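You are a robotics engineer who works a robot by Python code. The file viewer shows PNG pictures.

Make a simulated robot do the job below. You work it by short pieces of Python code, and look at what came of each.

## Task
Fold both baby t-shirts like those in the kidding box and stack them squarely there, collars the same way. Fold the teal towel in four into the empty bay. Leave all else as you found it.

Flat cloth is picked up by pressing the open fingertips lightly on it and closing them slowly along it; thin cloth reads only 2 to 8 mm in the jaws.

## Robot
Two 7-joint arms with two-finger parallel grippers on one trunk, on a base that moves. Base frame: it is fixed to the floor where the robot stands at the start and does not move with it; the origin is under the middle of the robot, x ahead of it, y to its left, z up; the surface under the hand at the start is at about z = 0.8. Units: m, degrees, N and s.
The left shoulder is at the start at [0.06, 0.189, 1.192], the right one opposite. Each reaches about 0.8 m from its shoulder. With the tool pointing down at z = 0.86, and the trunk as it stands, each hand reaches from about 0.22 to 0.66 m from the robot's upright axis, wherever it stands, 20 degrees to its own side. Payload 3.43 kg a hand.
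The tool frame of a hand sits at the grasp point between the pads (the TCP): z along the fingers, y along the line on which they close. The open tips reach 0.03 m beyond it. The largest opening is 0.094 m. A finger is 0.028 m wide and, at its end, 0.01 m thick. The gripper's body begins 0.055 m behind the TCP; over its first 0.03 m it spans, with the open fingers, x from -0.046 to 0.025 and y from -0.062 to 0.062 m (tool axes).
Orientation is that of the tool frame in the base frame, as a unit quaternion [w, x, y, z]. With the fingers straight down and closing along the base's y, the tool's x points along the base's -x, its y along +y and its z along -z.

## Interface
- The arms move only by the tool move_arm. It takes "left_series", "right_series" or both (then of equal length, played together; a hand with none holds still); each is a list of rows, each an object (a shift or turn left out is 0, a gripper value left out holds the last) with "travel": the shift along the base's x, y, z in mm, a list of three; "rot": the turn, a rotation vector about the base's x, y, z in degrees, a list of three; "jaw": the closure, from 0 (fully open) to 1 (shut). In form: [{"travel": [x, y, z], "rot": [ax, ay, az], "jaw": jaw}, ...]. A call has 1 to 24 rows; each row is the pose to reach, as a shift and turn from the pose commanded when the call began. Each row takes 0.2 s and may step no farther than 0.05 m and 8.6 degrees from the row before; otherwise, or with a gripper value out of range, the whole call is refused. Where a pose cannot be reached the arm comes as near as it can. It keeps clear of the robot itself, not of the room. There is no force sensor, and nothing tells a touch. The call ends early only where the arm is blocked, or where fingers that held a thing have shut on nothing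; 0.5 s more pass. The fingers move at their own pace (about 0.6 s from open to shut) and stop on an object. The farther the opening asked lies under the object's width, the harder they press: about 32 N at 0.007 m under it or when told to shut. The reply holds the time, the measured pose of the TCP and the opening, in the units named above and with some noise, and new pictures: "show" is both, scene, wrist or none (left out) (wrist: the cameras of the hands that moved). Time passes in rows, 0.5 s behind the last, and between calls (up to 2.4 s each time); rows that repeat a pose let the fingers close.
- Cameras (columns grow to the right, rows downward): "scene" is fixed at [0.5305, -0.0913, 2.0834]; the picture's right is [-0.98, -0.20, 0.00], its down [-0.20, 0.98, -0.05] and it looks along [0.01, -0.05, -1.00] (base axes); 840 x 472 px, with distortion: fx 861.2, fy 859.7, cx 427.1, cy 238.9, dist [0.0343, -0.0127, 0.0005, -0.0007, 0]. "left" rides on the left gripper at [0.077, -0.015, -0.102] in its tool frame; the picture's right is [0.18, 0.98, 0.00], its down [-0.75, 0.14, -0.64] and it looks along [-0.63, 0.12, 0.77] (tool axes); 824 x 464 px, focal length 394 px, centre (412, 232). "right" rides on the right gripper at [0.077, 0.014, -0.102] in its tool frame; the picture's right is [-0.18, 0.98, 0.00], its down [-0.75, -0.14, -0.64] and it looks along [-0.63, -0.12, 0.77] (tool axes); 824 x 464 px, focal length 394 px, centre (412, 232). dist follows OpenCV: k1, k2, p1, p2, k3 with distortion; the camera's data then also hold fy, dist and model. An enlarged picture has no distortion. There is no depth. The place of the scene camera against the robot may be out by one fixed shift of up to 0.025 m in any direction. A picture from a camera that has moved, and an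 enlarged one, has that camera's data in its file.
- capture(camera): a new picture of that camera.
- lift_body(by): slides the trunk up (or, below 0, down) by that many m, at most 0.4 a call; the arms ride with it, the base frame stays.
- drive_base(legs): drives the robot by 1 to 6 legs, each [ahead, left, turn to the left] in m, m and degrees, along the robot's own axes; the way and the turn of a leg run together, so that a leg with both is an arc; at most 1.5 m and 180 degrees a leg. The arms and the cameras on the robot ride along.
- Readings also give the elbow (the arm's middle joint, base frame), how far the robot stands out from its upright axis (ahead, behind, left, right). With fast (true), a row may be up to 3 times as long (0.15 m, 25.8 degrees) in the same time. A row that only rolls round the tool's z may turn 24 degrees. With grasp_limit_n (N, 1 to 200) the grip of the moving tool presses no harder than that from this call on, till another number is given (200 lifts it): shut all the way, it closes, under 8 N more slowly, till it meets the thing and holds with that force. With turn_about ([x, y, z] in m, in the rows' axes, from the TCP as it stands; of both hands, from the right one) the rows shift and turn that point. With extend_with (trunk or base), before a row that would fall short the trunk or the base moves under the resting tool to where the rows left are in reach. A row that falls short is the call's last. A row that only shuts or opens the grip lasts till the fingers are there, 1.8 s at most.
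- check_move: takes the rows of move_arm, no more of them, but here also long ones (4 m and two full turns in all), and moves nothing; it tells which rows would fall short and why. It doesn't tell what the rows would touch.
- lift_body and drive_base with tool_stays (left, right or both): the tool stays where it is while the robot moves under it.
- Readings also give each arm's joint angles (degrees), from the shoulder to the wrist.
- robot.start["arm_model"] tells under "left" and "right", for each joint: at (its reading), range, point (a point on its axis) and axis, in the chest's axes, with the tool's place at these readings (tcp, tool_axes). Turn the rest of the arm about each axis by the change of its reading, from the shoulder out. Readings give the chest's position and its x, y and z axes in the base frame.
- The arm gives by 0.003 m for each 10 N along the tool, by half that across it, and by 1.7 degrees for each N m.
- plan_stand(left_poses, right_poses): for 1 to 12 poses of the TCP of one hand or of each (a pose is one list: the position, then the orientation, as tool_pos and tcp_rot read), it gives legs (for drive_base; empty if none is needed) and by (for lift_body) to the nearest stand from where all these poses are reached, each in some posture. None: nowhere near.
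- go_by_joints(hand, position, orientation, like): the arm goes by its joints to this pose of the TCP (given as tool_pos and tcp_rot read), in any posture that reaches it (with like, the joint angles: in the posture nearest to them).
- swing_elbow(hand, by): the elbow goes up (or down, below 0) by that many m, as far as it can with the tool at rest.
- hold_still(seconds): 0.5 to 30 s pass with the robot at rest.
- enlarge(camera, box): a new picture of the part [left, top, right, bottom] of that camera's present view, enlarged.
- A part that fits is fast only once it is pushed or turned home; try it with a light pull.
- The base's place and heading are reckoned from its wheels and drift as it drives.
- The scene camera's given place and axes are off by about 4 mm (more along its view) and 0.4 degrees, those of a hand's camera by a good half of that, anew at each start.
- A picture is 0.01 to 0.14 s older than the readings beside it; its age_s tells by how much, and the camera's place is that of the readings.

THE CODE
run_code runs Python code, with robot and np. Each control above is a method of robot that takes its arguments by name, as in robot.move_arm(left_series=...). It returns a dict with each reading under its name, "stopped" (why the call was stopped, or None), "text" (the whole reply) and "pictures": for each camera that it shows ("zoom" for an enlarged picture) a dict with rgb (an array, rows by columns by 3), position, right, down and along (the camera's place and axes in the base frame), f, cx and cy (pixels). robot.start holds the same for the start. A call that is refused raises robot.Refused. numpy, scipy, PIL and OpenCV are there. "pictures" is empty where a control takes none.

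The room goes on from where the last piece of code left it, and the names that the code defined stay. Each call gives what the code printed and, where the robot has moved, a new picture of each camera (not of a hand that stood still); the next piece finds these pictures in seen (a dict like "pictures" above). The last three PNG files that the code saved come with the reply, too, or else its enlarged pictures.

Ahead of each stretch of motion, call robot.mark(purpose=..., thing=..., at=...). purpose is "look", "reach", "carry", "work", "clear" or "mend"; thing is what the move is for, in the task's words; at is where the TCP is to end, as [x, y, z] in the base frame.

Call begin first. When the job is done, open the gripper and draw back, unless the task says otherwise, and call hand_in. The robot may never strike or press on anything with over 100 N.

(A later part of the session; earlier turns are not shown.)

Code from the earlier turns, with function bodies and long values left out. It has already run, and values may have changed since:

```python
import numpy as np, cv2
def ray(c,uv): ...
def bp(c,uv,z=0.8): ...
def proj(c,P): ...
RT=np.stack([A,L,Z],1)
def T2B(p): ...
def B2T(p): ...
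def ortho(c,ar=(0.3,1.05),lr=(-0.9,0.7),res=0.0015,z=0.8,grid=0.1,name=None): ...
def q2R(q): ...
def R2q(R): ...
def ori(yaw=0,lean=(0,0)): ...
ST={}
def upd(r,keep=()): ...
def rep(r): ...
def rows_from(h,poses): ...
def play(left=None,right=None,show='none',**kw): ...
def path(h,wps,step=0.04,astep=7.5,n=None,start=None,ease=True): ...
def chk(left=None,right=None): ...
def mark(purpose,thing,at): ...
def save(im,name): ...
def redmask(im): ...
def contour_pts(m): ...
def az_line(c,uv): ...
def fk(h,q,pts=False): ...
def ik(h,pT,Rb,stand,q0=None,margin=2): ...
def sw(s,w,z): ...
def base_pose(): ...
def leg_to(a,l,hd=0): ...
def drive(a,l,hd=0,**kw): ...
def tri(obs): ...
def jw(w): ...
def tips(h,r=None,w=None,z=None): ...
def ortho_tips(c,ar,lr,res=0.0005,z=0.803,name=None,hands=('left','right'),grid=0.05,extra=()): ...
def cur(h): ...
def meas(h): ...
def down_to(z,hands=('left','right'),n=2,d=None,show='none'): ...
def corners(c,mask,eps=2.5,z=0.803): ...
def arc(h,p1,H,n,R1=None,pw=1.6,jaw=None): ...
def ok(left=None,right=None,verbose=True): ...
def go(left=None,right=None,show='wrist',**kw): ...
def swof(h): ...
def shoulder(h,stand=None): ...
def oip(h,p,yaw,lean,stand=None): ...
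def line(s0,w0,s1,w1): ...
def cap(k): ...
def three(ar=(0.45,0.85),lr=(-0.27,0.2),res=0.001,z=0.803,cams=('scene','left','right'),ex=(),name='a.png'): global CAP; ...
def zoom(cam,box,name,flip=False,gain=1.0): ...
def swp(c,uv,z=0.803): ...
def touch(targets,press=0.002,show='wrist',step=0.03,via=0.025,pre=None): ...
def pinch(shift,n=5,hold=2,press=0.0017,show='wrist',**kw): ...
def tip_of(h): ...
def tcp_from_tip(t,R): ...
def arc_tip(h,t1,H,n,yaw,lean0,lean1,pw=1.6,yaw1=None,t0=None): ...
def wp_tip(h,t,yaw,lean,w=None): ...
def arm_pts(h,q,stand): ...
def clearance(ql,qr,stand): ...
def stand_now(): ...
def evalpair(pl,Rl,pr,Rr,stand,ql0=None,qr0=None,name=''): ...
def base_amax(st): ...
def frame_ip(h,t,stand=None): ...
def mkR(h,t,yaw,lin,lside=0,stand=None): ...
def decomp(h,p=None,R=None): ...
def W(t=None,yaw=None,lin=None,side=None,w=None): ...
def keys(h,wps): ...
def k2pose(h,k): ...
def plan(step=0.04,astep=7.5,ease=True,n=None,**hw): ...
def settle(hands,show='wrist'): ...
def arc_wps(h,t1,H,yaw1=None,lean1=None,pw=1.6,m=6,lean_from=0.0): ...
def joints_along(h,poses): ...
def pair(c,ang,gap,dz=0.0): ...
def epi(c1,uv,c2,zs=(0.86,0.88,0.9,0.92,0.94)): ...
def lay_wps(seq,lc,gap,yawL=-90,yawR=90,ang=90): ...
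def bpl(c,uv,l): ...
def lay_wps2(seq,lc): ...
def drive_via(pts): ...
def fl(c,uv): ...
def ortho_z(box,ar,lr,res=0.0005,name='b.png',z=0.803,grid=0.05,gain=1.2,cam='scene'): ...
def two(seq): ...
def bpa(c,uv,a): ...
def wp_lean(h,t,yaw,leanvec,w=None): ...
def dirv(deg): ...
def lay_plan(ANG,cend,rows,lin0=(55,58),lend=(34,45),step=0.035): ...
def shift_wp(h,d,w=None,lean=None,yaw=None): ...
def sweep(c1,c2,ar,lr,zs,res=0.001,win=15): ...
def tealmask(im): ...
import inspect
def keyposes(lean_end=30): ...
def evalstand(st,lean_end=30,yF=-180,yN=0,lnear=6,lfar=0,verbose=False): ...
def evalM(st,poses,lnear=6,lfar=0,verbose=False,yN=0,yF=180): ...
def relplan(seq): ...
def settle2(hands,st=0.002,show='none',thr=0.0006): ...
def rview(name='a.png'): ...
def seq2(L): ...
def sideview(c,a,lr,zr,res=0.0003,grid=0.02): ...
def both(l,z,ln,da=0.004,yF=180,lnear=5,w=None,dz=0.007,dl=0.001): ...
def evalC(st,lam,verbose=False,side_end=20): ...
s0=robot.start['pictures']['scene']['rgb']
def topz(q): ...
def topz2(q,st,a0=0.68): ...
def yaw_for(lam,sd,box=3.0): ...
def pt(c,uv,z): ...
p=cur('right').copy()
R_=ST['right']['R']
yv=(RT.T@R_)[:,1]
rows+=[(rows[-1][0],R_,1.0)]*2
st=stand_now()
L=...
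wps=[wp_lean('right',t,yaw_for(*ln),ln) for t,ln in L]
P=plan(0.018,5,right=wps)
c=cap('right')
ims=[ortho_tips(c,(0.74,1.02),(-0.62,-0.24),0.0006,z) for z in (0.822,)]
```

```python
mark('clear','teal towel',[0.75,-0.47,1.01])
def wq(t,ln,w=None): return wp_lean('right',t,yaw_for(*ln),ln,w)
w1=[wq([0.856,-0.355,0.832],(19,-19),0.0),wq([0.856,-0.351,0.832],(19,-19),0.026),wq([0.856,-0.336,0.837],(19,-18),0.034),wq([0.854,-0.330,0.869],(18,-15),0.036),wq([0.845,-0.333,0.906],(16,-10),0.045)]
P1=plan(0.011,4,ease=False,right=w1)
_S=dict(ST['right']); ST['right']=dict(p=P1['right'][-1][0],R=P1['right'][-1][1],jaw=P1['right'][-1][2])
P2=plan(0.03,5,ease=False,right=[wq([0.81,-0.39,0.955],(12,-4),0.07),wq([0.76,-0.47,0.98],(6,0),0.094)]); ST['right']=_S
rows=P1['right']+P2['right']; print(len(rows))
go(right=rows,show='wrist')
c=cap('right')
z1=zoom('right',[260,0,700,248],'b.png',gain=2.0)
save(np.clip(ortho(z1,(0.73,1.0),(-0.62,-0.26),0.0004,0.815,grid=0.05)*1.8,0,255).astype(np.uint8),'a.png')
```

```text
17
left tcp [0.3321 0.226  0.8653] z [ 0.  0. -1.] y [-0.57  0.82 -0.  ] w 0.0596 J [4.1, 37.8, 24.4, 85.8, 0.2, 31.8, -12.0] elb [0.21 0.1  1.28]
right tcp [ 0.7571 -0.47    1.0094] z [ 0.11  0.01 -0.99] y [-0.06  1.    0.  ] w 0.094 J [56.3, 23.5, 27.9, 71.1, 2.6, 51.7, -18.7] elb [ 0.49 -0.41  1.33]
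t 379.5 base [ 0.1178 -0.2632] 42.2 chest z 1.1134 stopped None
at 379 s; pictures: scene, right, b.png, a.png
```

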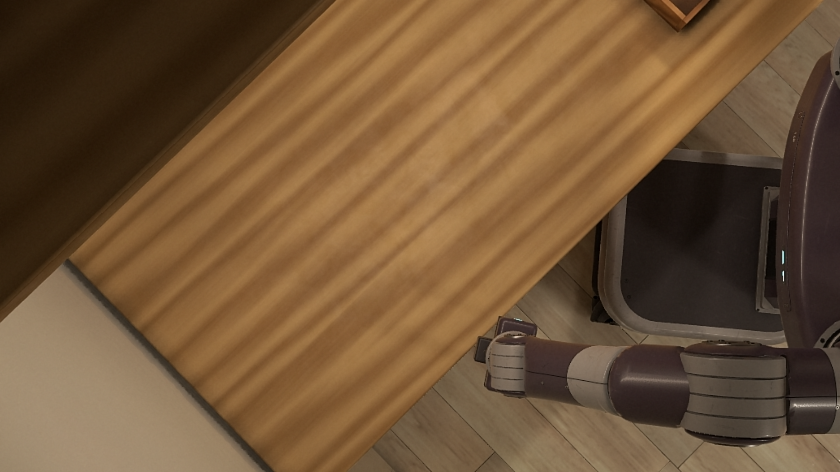

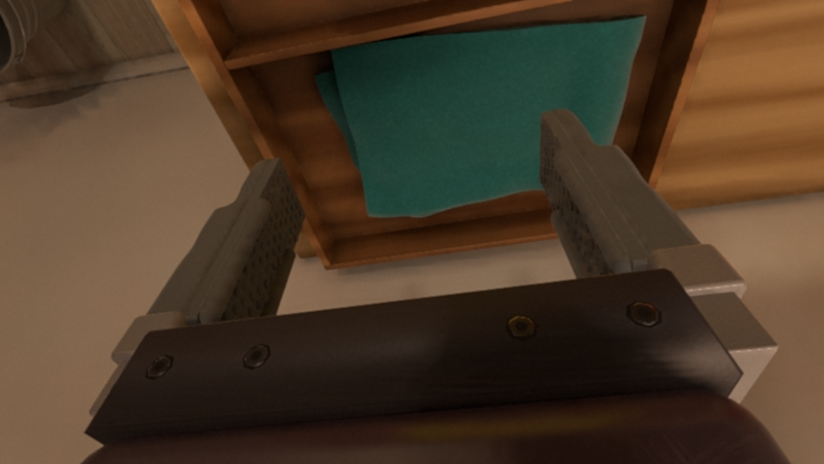

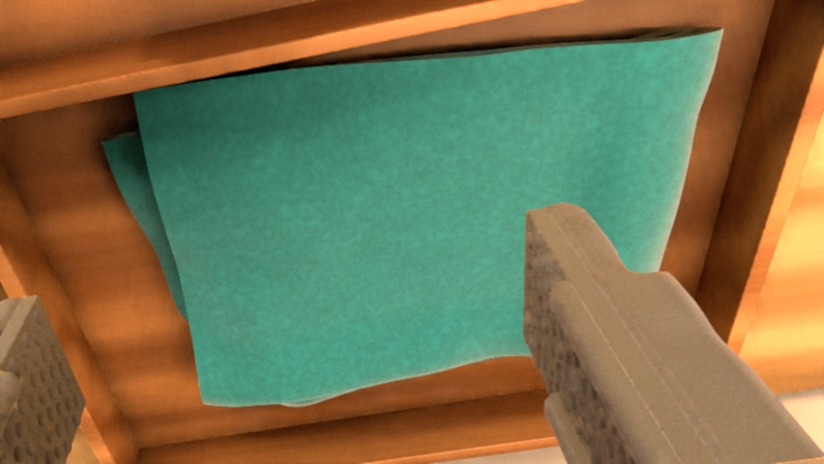

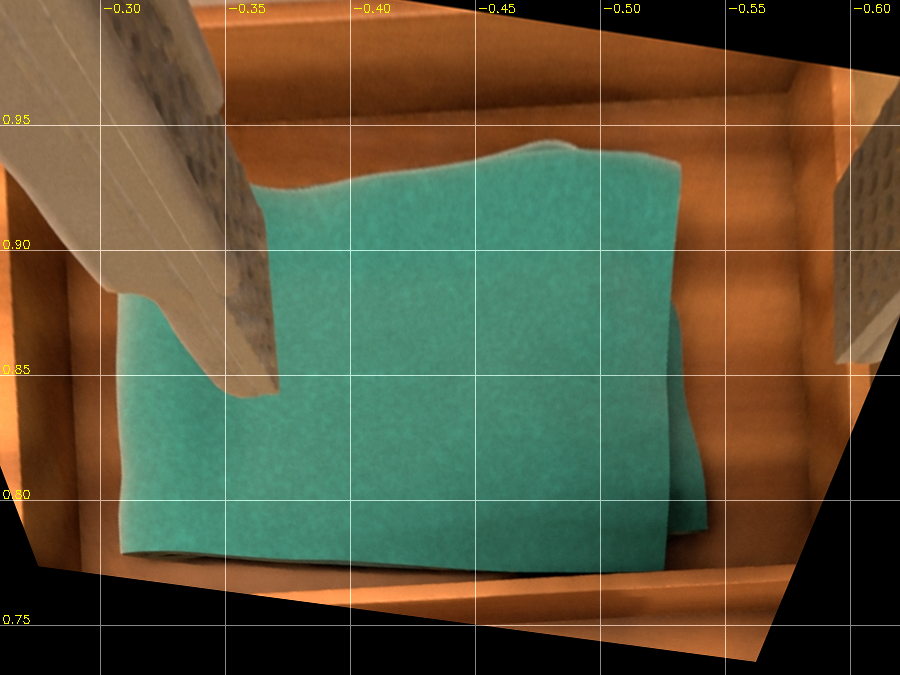

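```python
z2=zoom('right',[295,25,435,104],'a.png',gain=2.8)
z3=zoom('right',[335,150,475,229],'b.png',gain=2.8)
z4=zoom('right',[500,0,660,90],'c.png',gain=2.8)
```

```text
at 379 s; pictures: a.png, b.png, c.png
```

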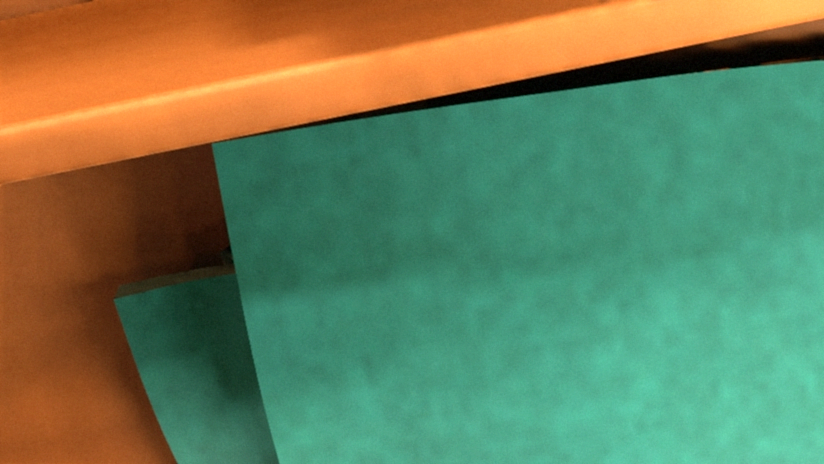

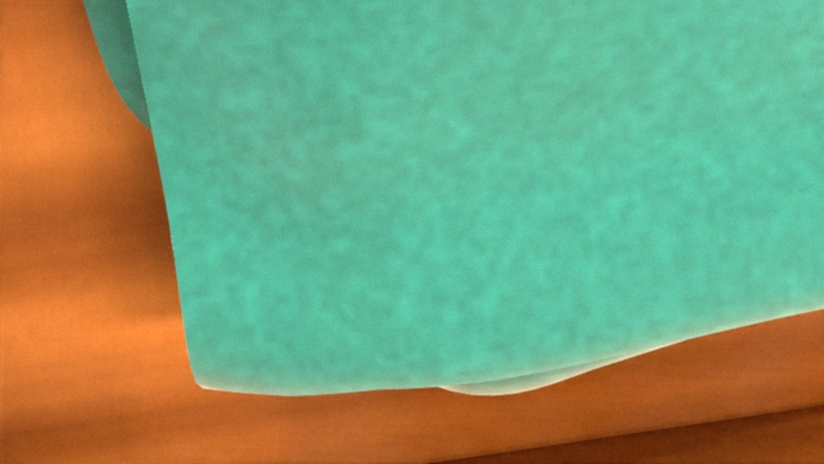

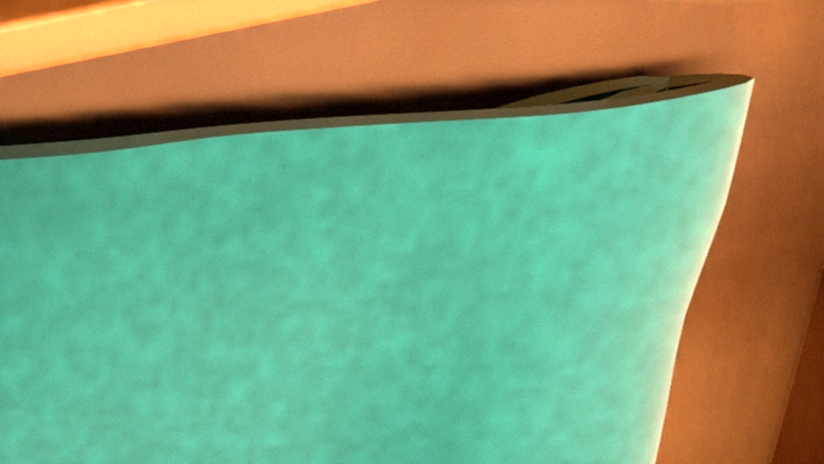

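```python
best=[]
for t in ([0.83,-0.585,0.925],[0.82,-0.59,0.92],[0.84,-0.58,0.92]):
  for yaw in (60,75):
    for ln in ((18,10),(22,12),(22,5)):
        R=ori(yaw,ln); p=np.array(t)-0.03*(RT.T@R)[:,2]
        q,e1,e2=ik('right',p,R,stand_now(),ST['r']['right_joint angles'])
        Rt=RT.T@R; camp=p+Rt@np.array([0.077,0.014,-0.102])
        out=[]
        for tg in ([0.92,-0.52,0.81],[0.785,-0.53,0.81]):
            v=Rt.T@(np.array(tg)-camp); out.append((int(412+394*(v@[-0.18,0.98,0])/(v@[-0.63,-0.12,0.77])),int(232+394*(v@[-0.75,-0.14,-0.64])/(v@[-0.63,-0.12,0.77]))))
        print(t,yaw,ln,round(max(e1,e2),1),int(q[5]),np.round(camp,3),out)
```

```text
[0.83, -0.585, 0.925] 60 (18, 10) 0.0 52 [ 0.743 -0.665  1.023] [(399, 141), (565, 31)]
[0.83, -0.585, 0.925] 60 (22, 12) 0.0 51 [ 0.736 -0.668  1.014] [(405, 126), (577, 18)]
[0.83, -0.585, 0.925] 60 (22, 5) 0.0 43 [ 0.735 -0.655  1.023] [(418, 145), (589, 43)]
[0.83, -0.585, 0.925] 75 (18, 10) 0.0 52 [ 0.76  -0.676  1.026] [(378, 136), (561, 73)]
[0.83, -0.585, 0.925] 75 (22, 12) 0.0 51 [ 0.753 -0.68   1.018] [(387, 122), (575, 64)]
[0.83, -0.585, 0.925] 75 (22, 5) 0.0 43 [ 0.751 -0.666  1.028] [(396, 144), (580, 90)]
[0.82, -0.59, 0.92] 60 (18, 10) 0.0 52 [ 0.733 -0.67   1.018] [(393, 154), (552, 53)]
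[0.82, -0.59, 0.92] 60 (22, 12) 0.0 50 [ 0.726 -0.673  1.009] [(399, 139), (562, 41)]
[0.82, -0.59, 0.92] 60 (22, 5) 0.0 42 [ 0.725 -0.66   1.018] [(411, 158), (574, 65)]
[0.82, -0.59, 0.92] 75 (18, 10) 0.0 52 [ 0.75  -0.681  1.021] [(369, 147), (545, 90)]
[0.82, -0.59, 0.92] 75 (22, 12) 0.0 50 [ 0.743 -0.685  1.013] [(378, 133), (557, 82)]
[0.82, -0.59, 0.92] 75 (22, 5) 0.0 42 [ 0.741 -0.671  1.023] [(386, 155), (562, 106)]
[0.84, -0.58, 0.92] 60 (18, 10) 0.0 52 [ 0.753 -0.66   1.018] [(403, 137), (580, 18)]
[0.84, -0.58, 0.92] 60 (22, 12) 0.0 51 [ 0.746 -0.663  1.009] [(409, 122), (593, 6)]
[0.84, -0.58, 0.92] 60 (22, 5) 0.0 43 [ 0.745 -0.65   1.018] [(422, 141), (605, 30)]
[0.84, -0.58, 0.92] 75 (18, 10) 0.0 52 [ 0.77  -0.671  1.021] [(384, 132), (578, 66)]
[0.84, -0.58, 0.92] 75 (22, 12) 0.0 51 [ 0.763 -0.675  1.013] [(393, 119), (592, 58)]
[0.84, -0.58, 0.92] 75 (22, 5) 0.0 43 [ 0.761 -0.661  1.023] [(401, 141), (597, 82)]
at 379 s; pictures: none, as the robot has not moved
```

```python
mark('look','teal towel',[0.815,-0.594,0.953])
P=plan(0.03,8,right=[wp_lean('right',[0.80,-0.54,0.955],38,(14,6),0.094),wp_lean('right',[0.825,-0.588,0.925],70,(20,11),0.094)])
go(**P,show='wrist')
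z1=zoom('right',[280,0,640,203],'b.png',gain=2.4)
z2=zoom('right',[320,70,500,171],'a.png',gain=3.0)
```

```text
left tcp [0.332  0.2255 0.8656] z [ 0.  0. -1.] y [-0.57  0.82 -0.  ] w 0.0596 J [4.2, 37.8, 24.4, 85.8, 0.2, 31.8, -12.1] elb [0.21 0.1  1.28]
right tcp [ 0.815  -0.5942  0.951 ] z [ 0.33  0.19 -0.92] y [-0.9   0.36 -0.25] w 0.094 J [73.1, 45.6, 25.4, 48.1, 25.1, 52.0, -115.0] elb [ 0.53 -0.5   1.24]
t 381.8 base [ 0.1178 -0.2632] 42.2 chest z 1.1134 stopped None
at 382 s; pictures: scene, right, b.png, a.png
```

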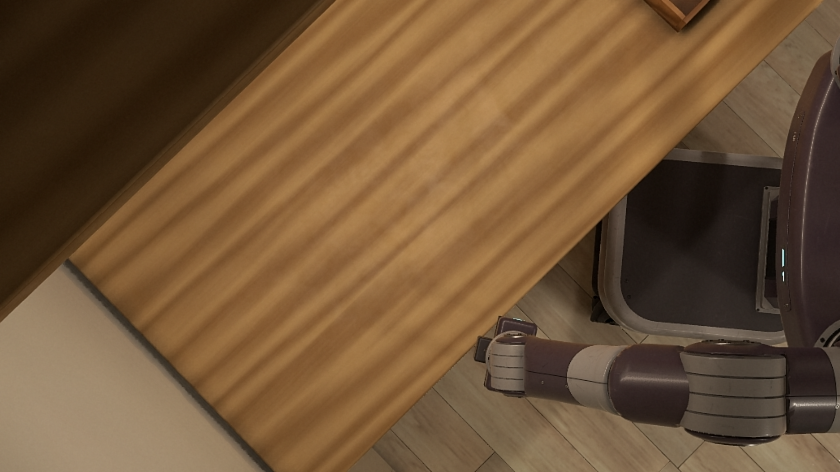

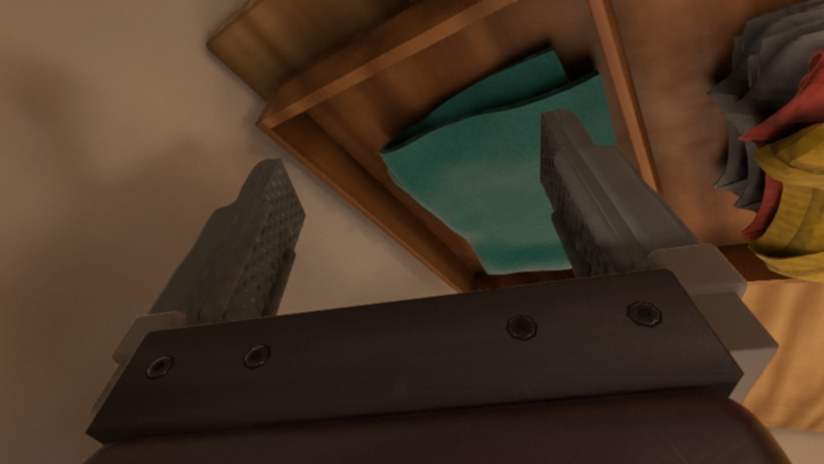

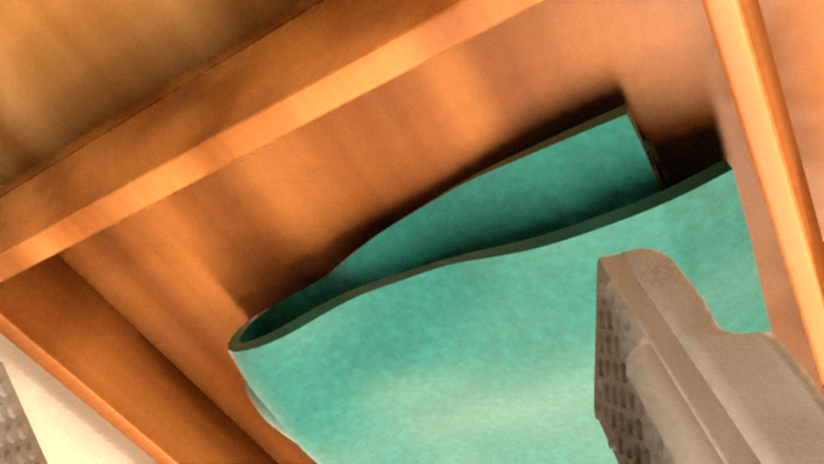

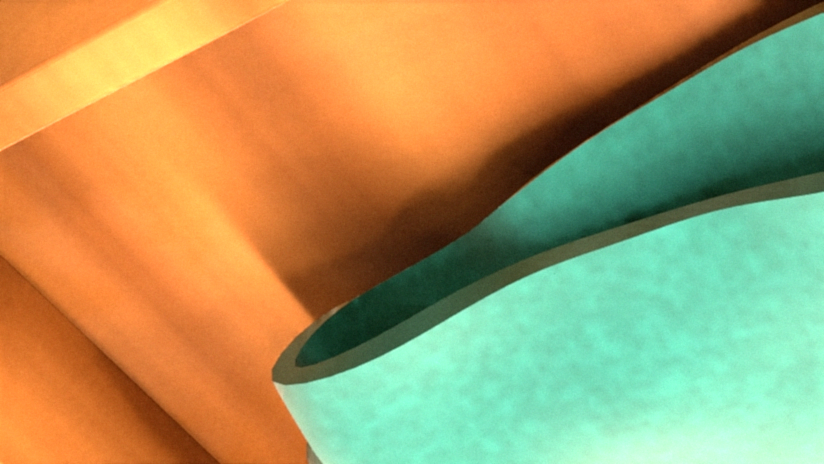

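```python
z3=zoom('right',[525,30,625,86],'a.png',gain=4.0)
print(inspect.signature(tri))
cA=z1
# corners seen from both sides
zprev=z4
try:
    print('L3 corner',B2T(np.array(tri([(z1,(627,110)),(c,(315,76))])[0] if isinstance(tri([(z1,(627,110)),(c,(315,76))]),tuple) else tri([(z1,(627,110)),(c,(315,76))]))))
except Exception as e: print(e)
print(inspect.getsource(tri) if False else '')
print(tri([(z1,(627,110)),(c,(315,76))]))
print(tri([(z1,(230,348)),(c,(368,215))]))
```

```text
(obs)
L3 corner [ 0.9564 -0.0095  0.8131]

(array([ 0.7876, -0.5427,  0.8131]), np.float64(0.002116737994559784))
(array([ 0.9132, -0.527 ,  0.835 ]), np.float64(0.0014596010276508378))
at 382 s; pictures: a.png
```

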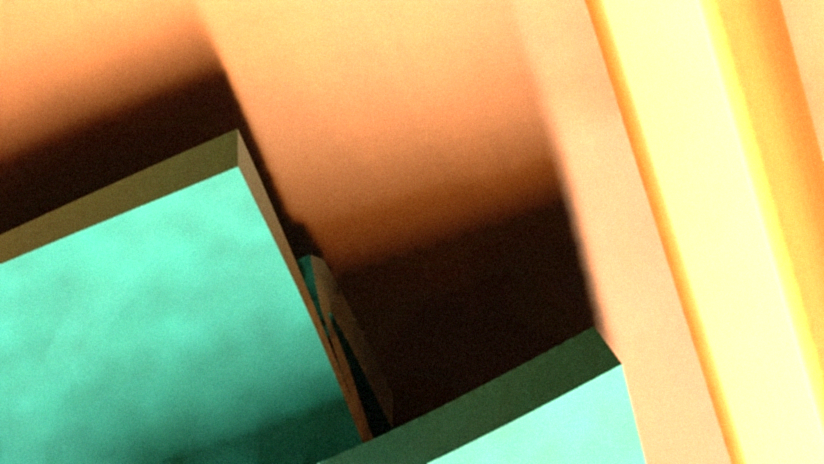

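```python
cN=cap('right')
z5=zoom('right',[370,130,600,290],'a.png',gain=2.6)
for z in (0.815,0.825,0.835): print(z,'closed far corner',pt(cN,(485,273),z),'bump',pt(cN,(392,176),z))
print('top near corner',tri([(z3,(622,363)),(c,(331,49))]))
print('lower corner',tri([(z3,(308,258)),(c,(333,67))]))
v=np.hstack([ortho(cN,(0.74,0.98),(-0.60,-0.26),0.0006,z,grid=0.05) for z in (0.808,0.825)]); save(np.clip(v*2.4,0,255).astype(np.uint8),'b.png')
```

```text
0.815 closed far corner [ 0.9328 -0.2942  0.815 ] bump [ 0.9374 -0.4832  0.815 ]
0.825 closed far corner [ 0.9236 -0.3131  0.825 ] bump [ 0.928  -0.4928  0.825 ]
0.835 closed far corner [ 0.9145 -0.332   0.835 ] bump [ 0.9186 -0.5024  0.835 ]
top near corner (array([ 0.7677, -0.5237,  0.8218]), np.float64(0.001579785497326992))
lower corner (array([ 0.7861, -0.529 ,  0.8069]), np.float64(0.0013935114925468053))
at 382 s; pictures: a.png, b.png
```

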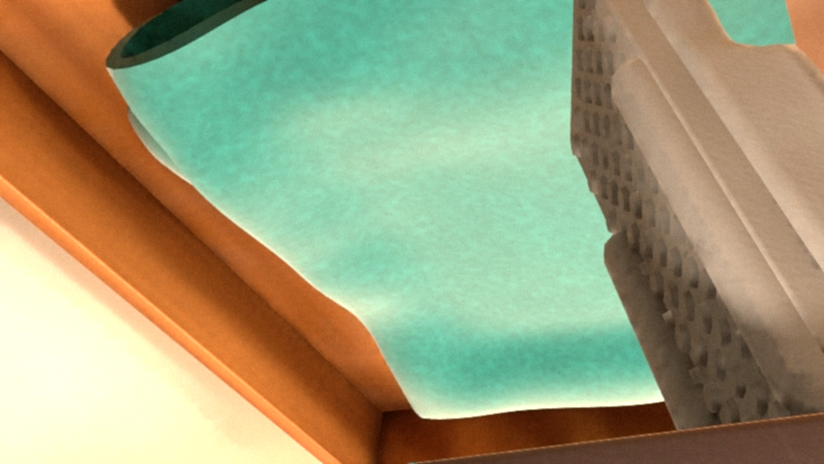

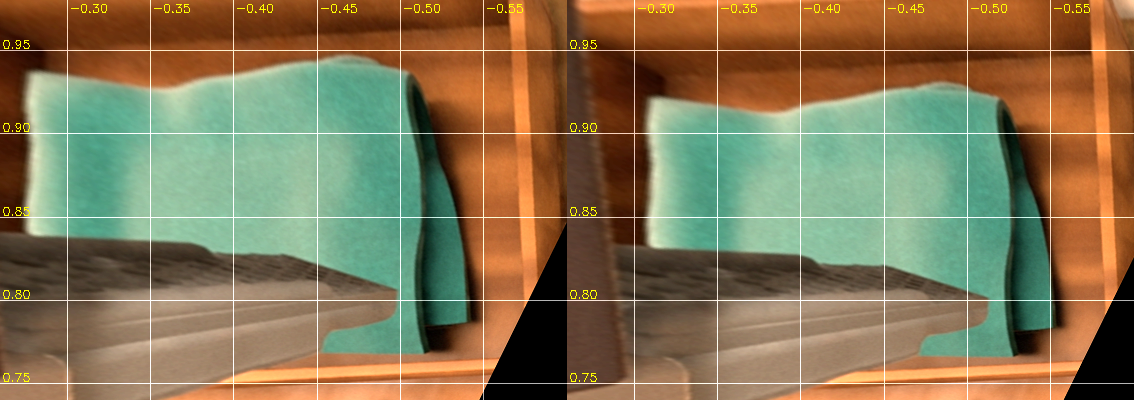

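```python
mark('clear','kidding box',[0.535,-0.44,1.09])
P=plan(0.04,8,right=[wp_lean('right',[0.76,-0.54,0.985],45,(13,6),0.094),wp_lean('right',[0.64,-0.47,1.04],18,(4,1),0.094),wp_lean('right',[0.535,-0.44,1.06],3,(0,0),0.094)])
st=stand_now(); Q=joints_along('right',P['right']); print(len(Q),max(topz2(q,st) for q in Q),np.round(Q[-1]))
go(**P,show='wrist')
z1=zoom('right',[230,0,650,236],'b.png',gain=1.3)
save(np.clip(ortho(z1,(0.48,0.80),(-0.62,-0.27),0.0005,0.885,grid=0.05)*1.3,0,255).astype(np.uint8),'a.png')
```

```text
12 1.293 [ 59.  -6.   6. 126.  -0.  53. -20.]
left tcp [0.3318 0.2261 0.8653] z [ 0.  0. -1.] y [-0.57  0.82 -0.  ] w 0.0596 J [4.1, 37.1, 26.8, 83.9, 0.2, 32.0, -11.9] elb [0.21 0.1  1.28]
right tcp [ 0.5348 -0.4396  1.0888] z [-0.  0. -1.] y [-0.05  1.    0.  ] w 0.094 J [60.2, -18.4, 28.3, 114.2, 0.3, 56.0, -21.1] elb [ 0.3  -0.37  1.42]
t 384.8 base [ 0.1178 -0.2632] 42.2 chest z 1.116 stopped None
at 385 s; pictures: scene, right, b.png, a.png
```

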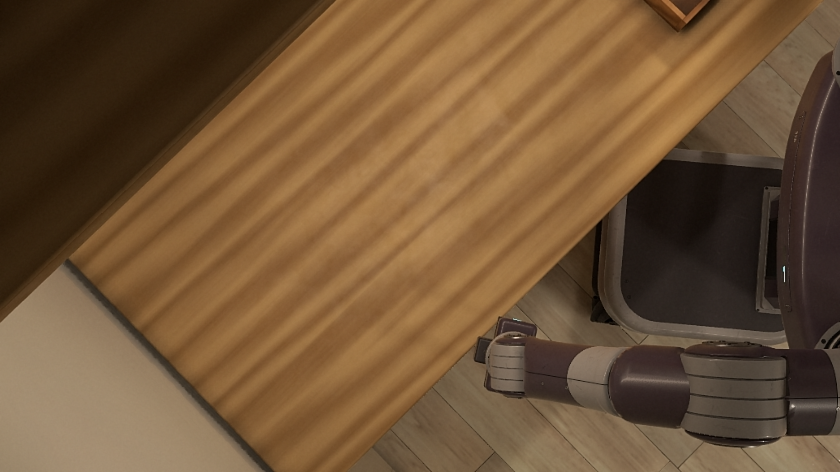

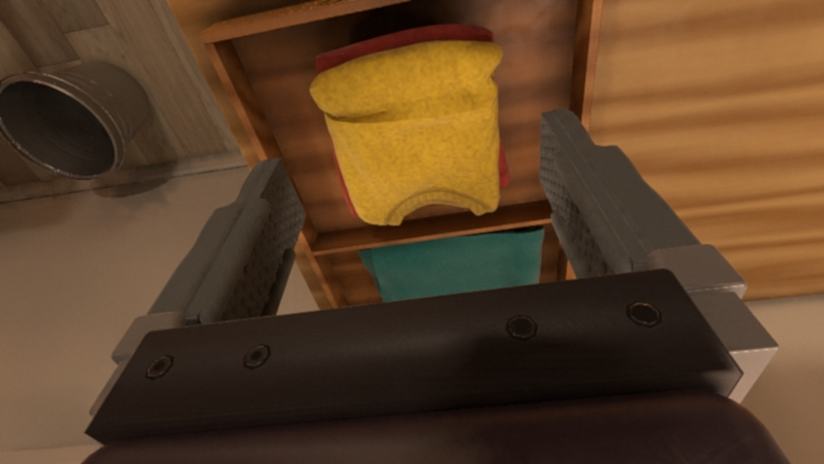

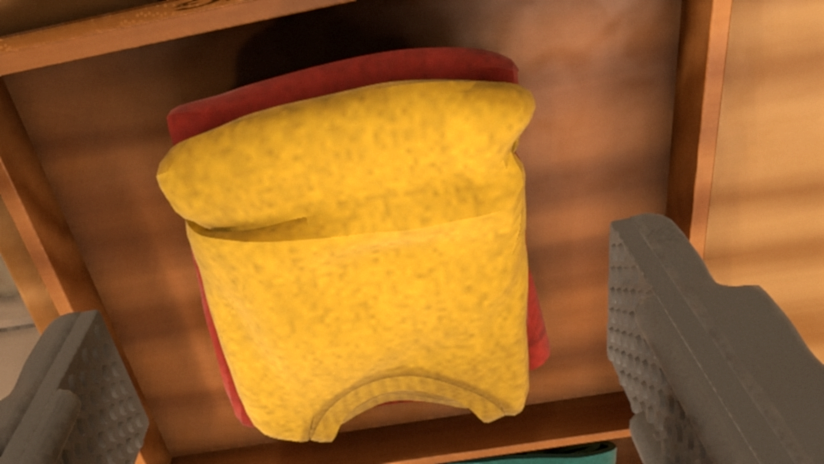

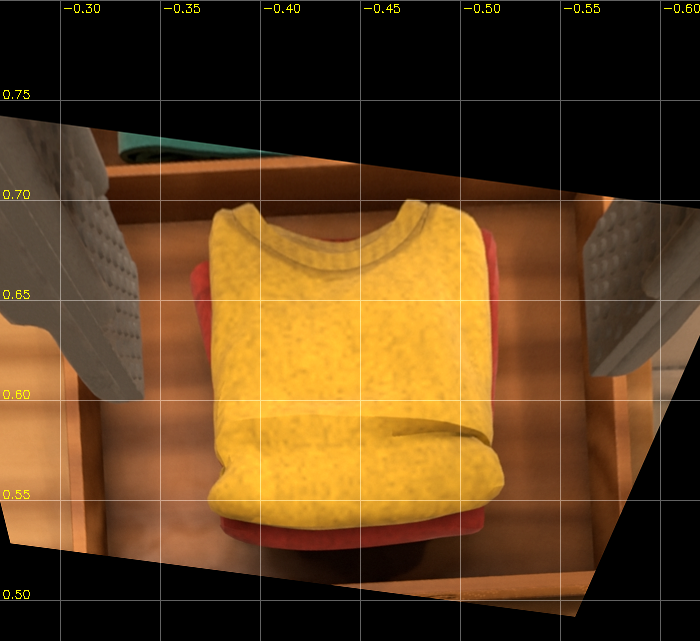

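```python
sc=cap('scene')['rgb']
A_=cv2.cvtColor(s0[0:45,635:725],cv2.COLOR_RGB2GRAY).astype(np.float32); B_=cv2.cvtColor(sc[0:45,635:725],cv2.COLOR_RGB2GRAY).astype(np.float32)
print('box corner shift px',cv2.phaseCorrelate(A_,B_,cv2.createHanningWindow(A_.shape[::-1],cv2.CV_32F)))
save(np.vstack([s0,sc]),'a.png')
```

```text
box corner shift px ((-0.016586619376937506, 0.5112529628177356), 1.0727909507280515)
at 385 s; pictures: a.png
```

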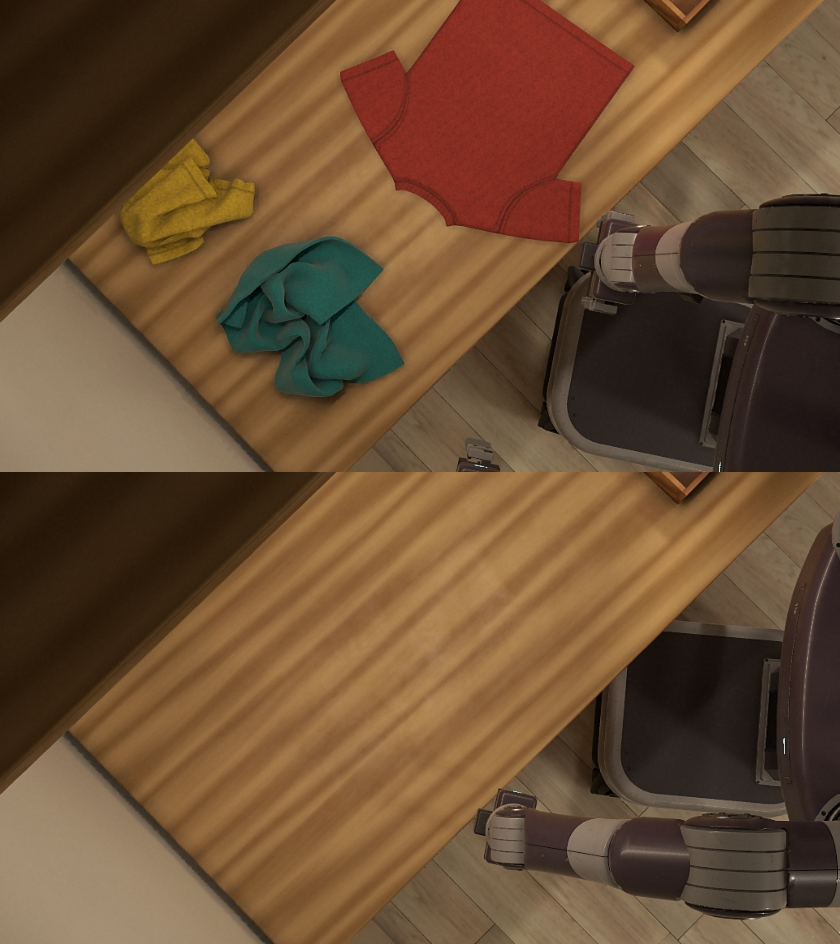

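Request:
hand_in()

```text
Handed in.
```

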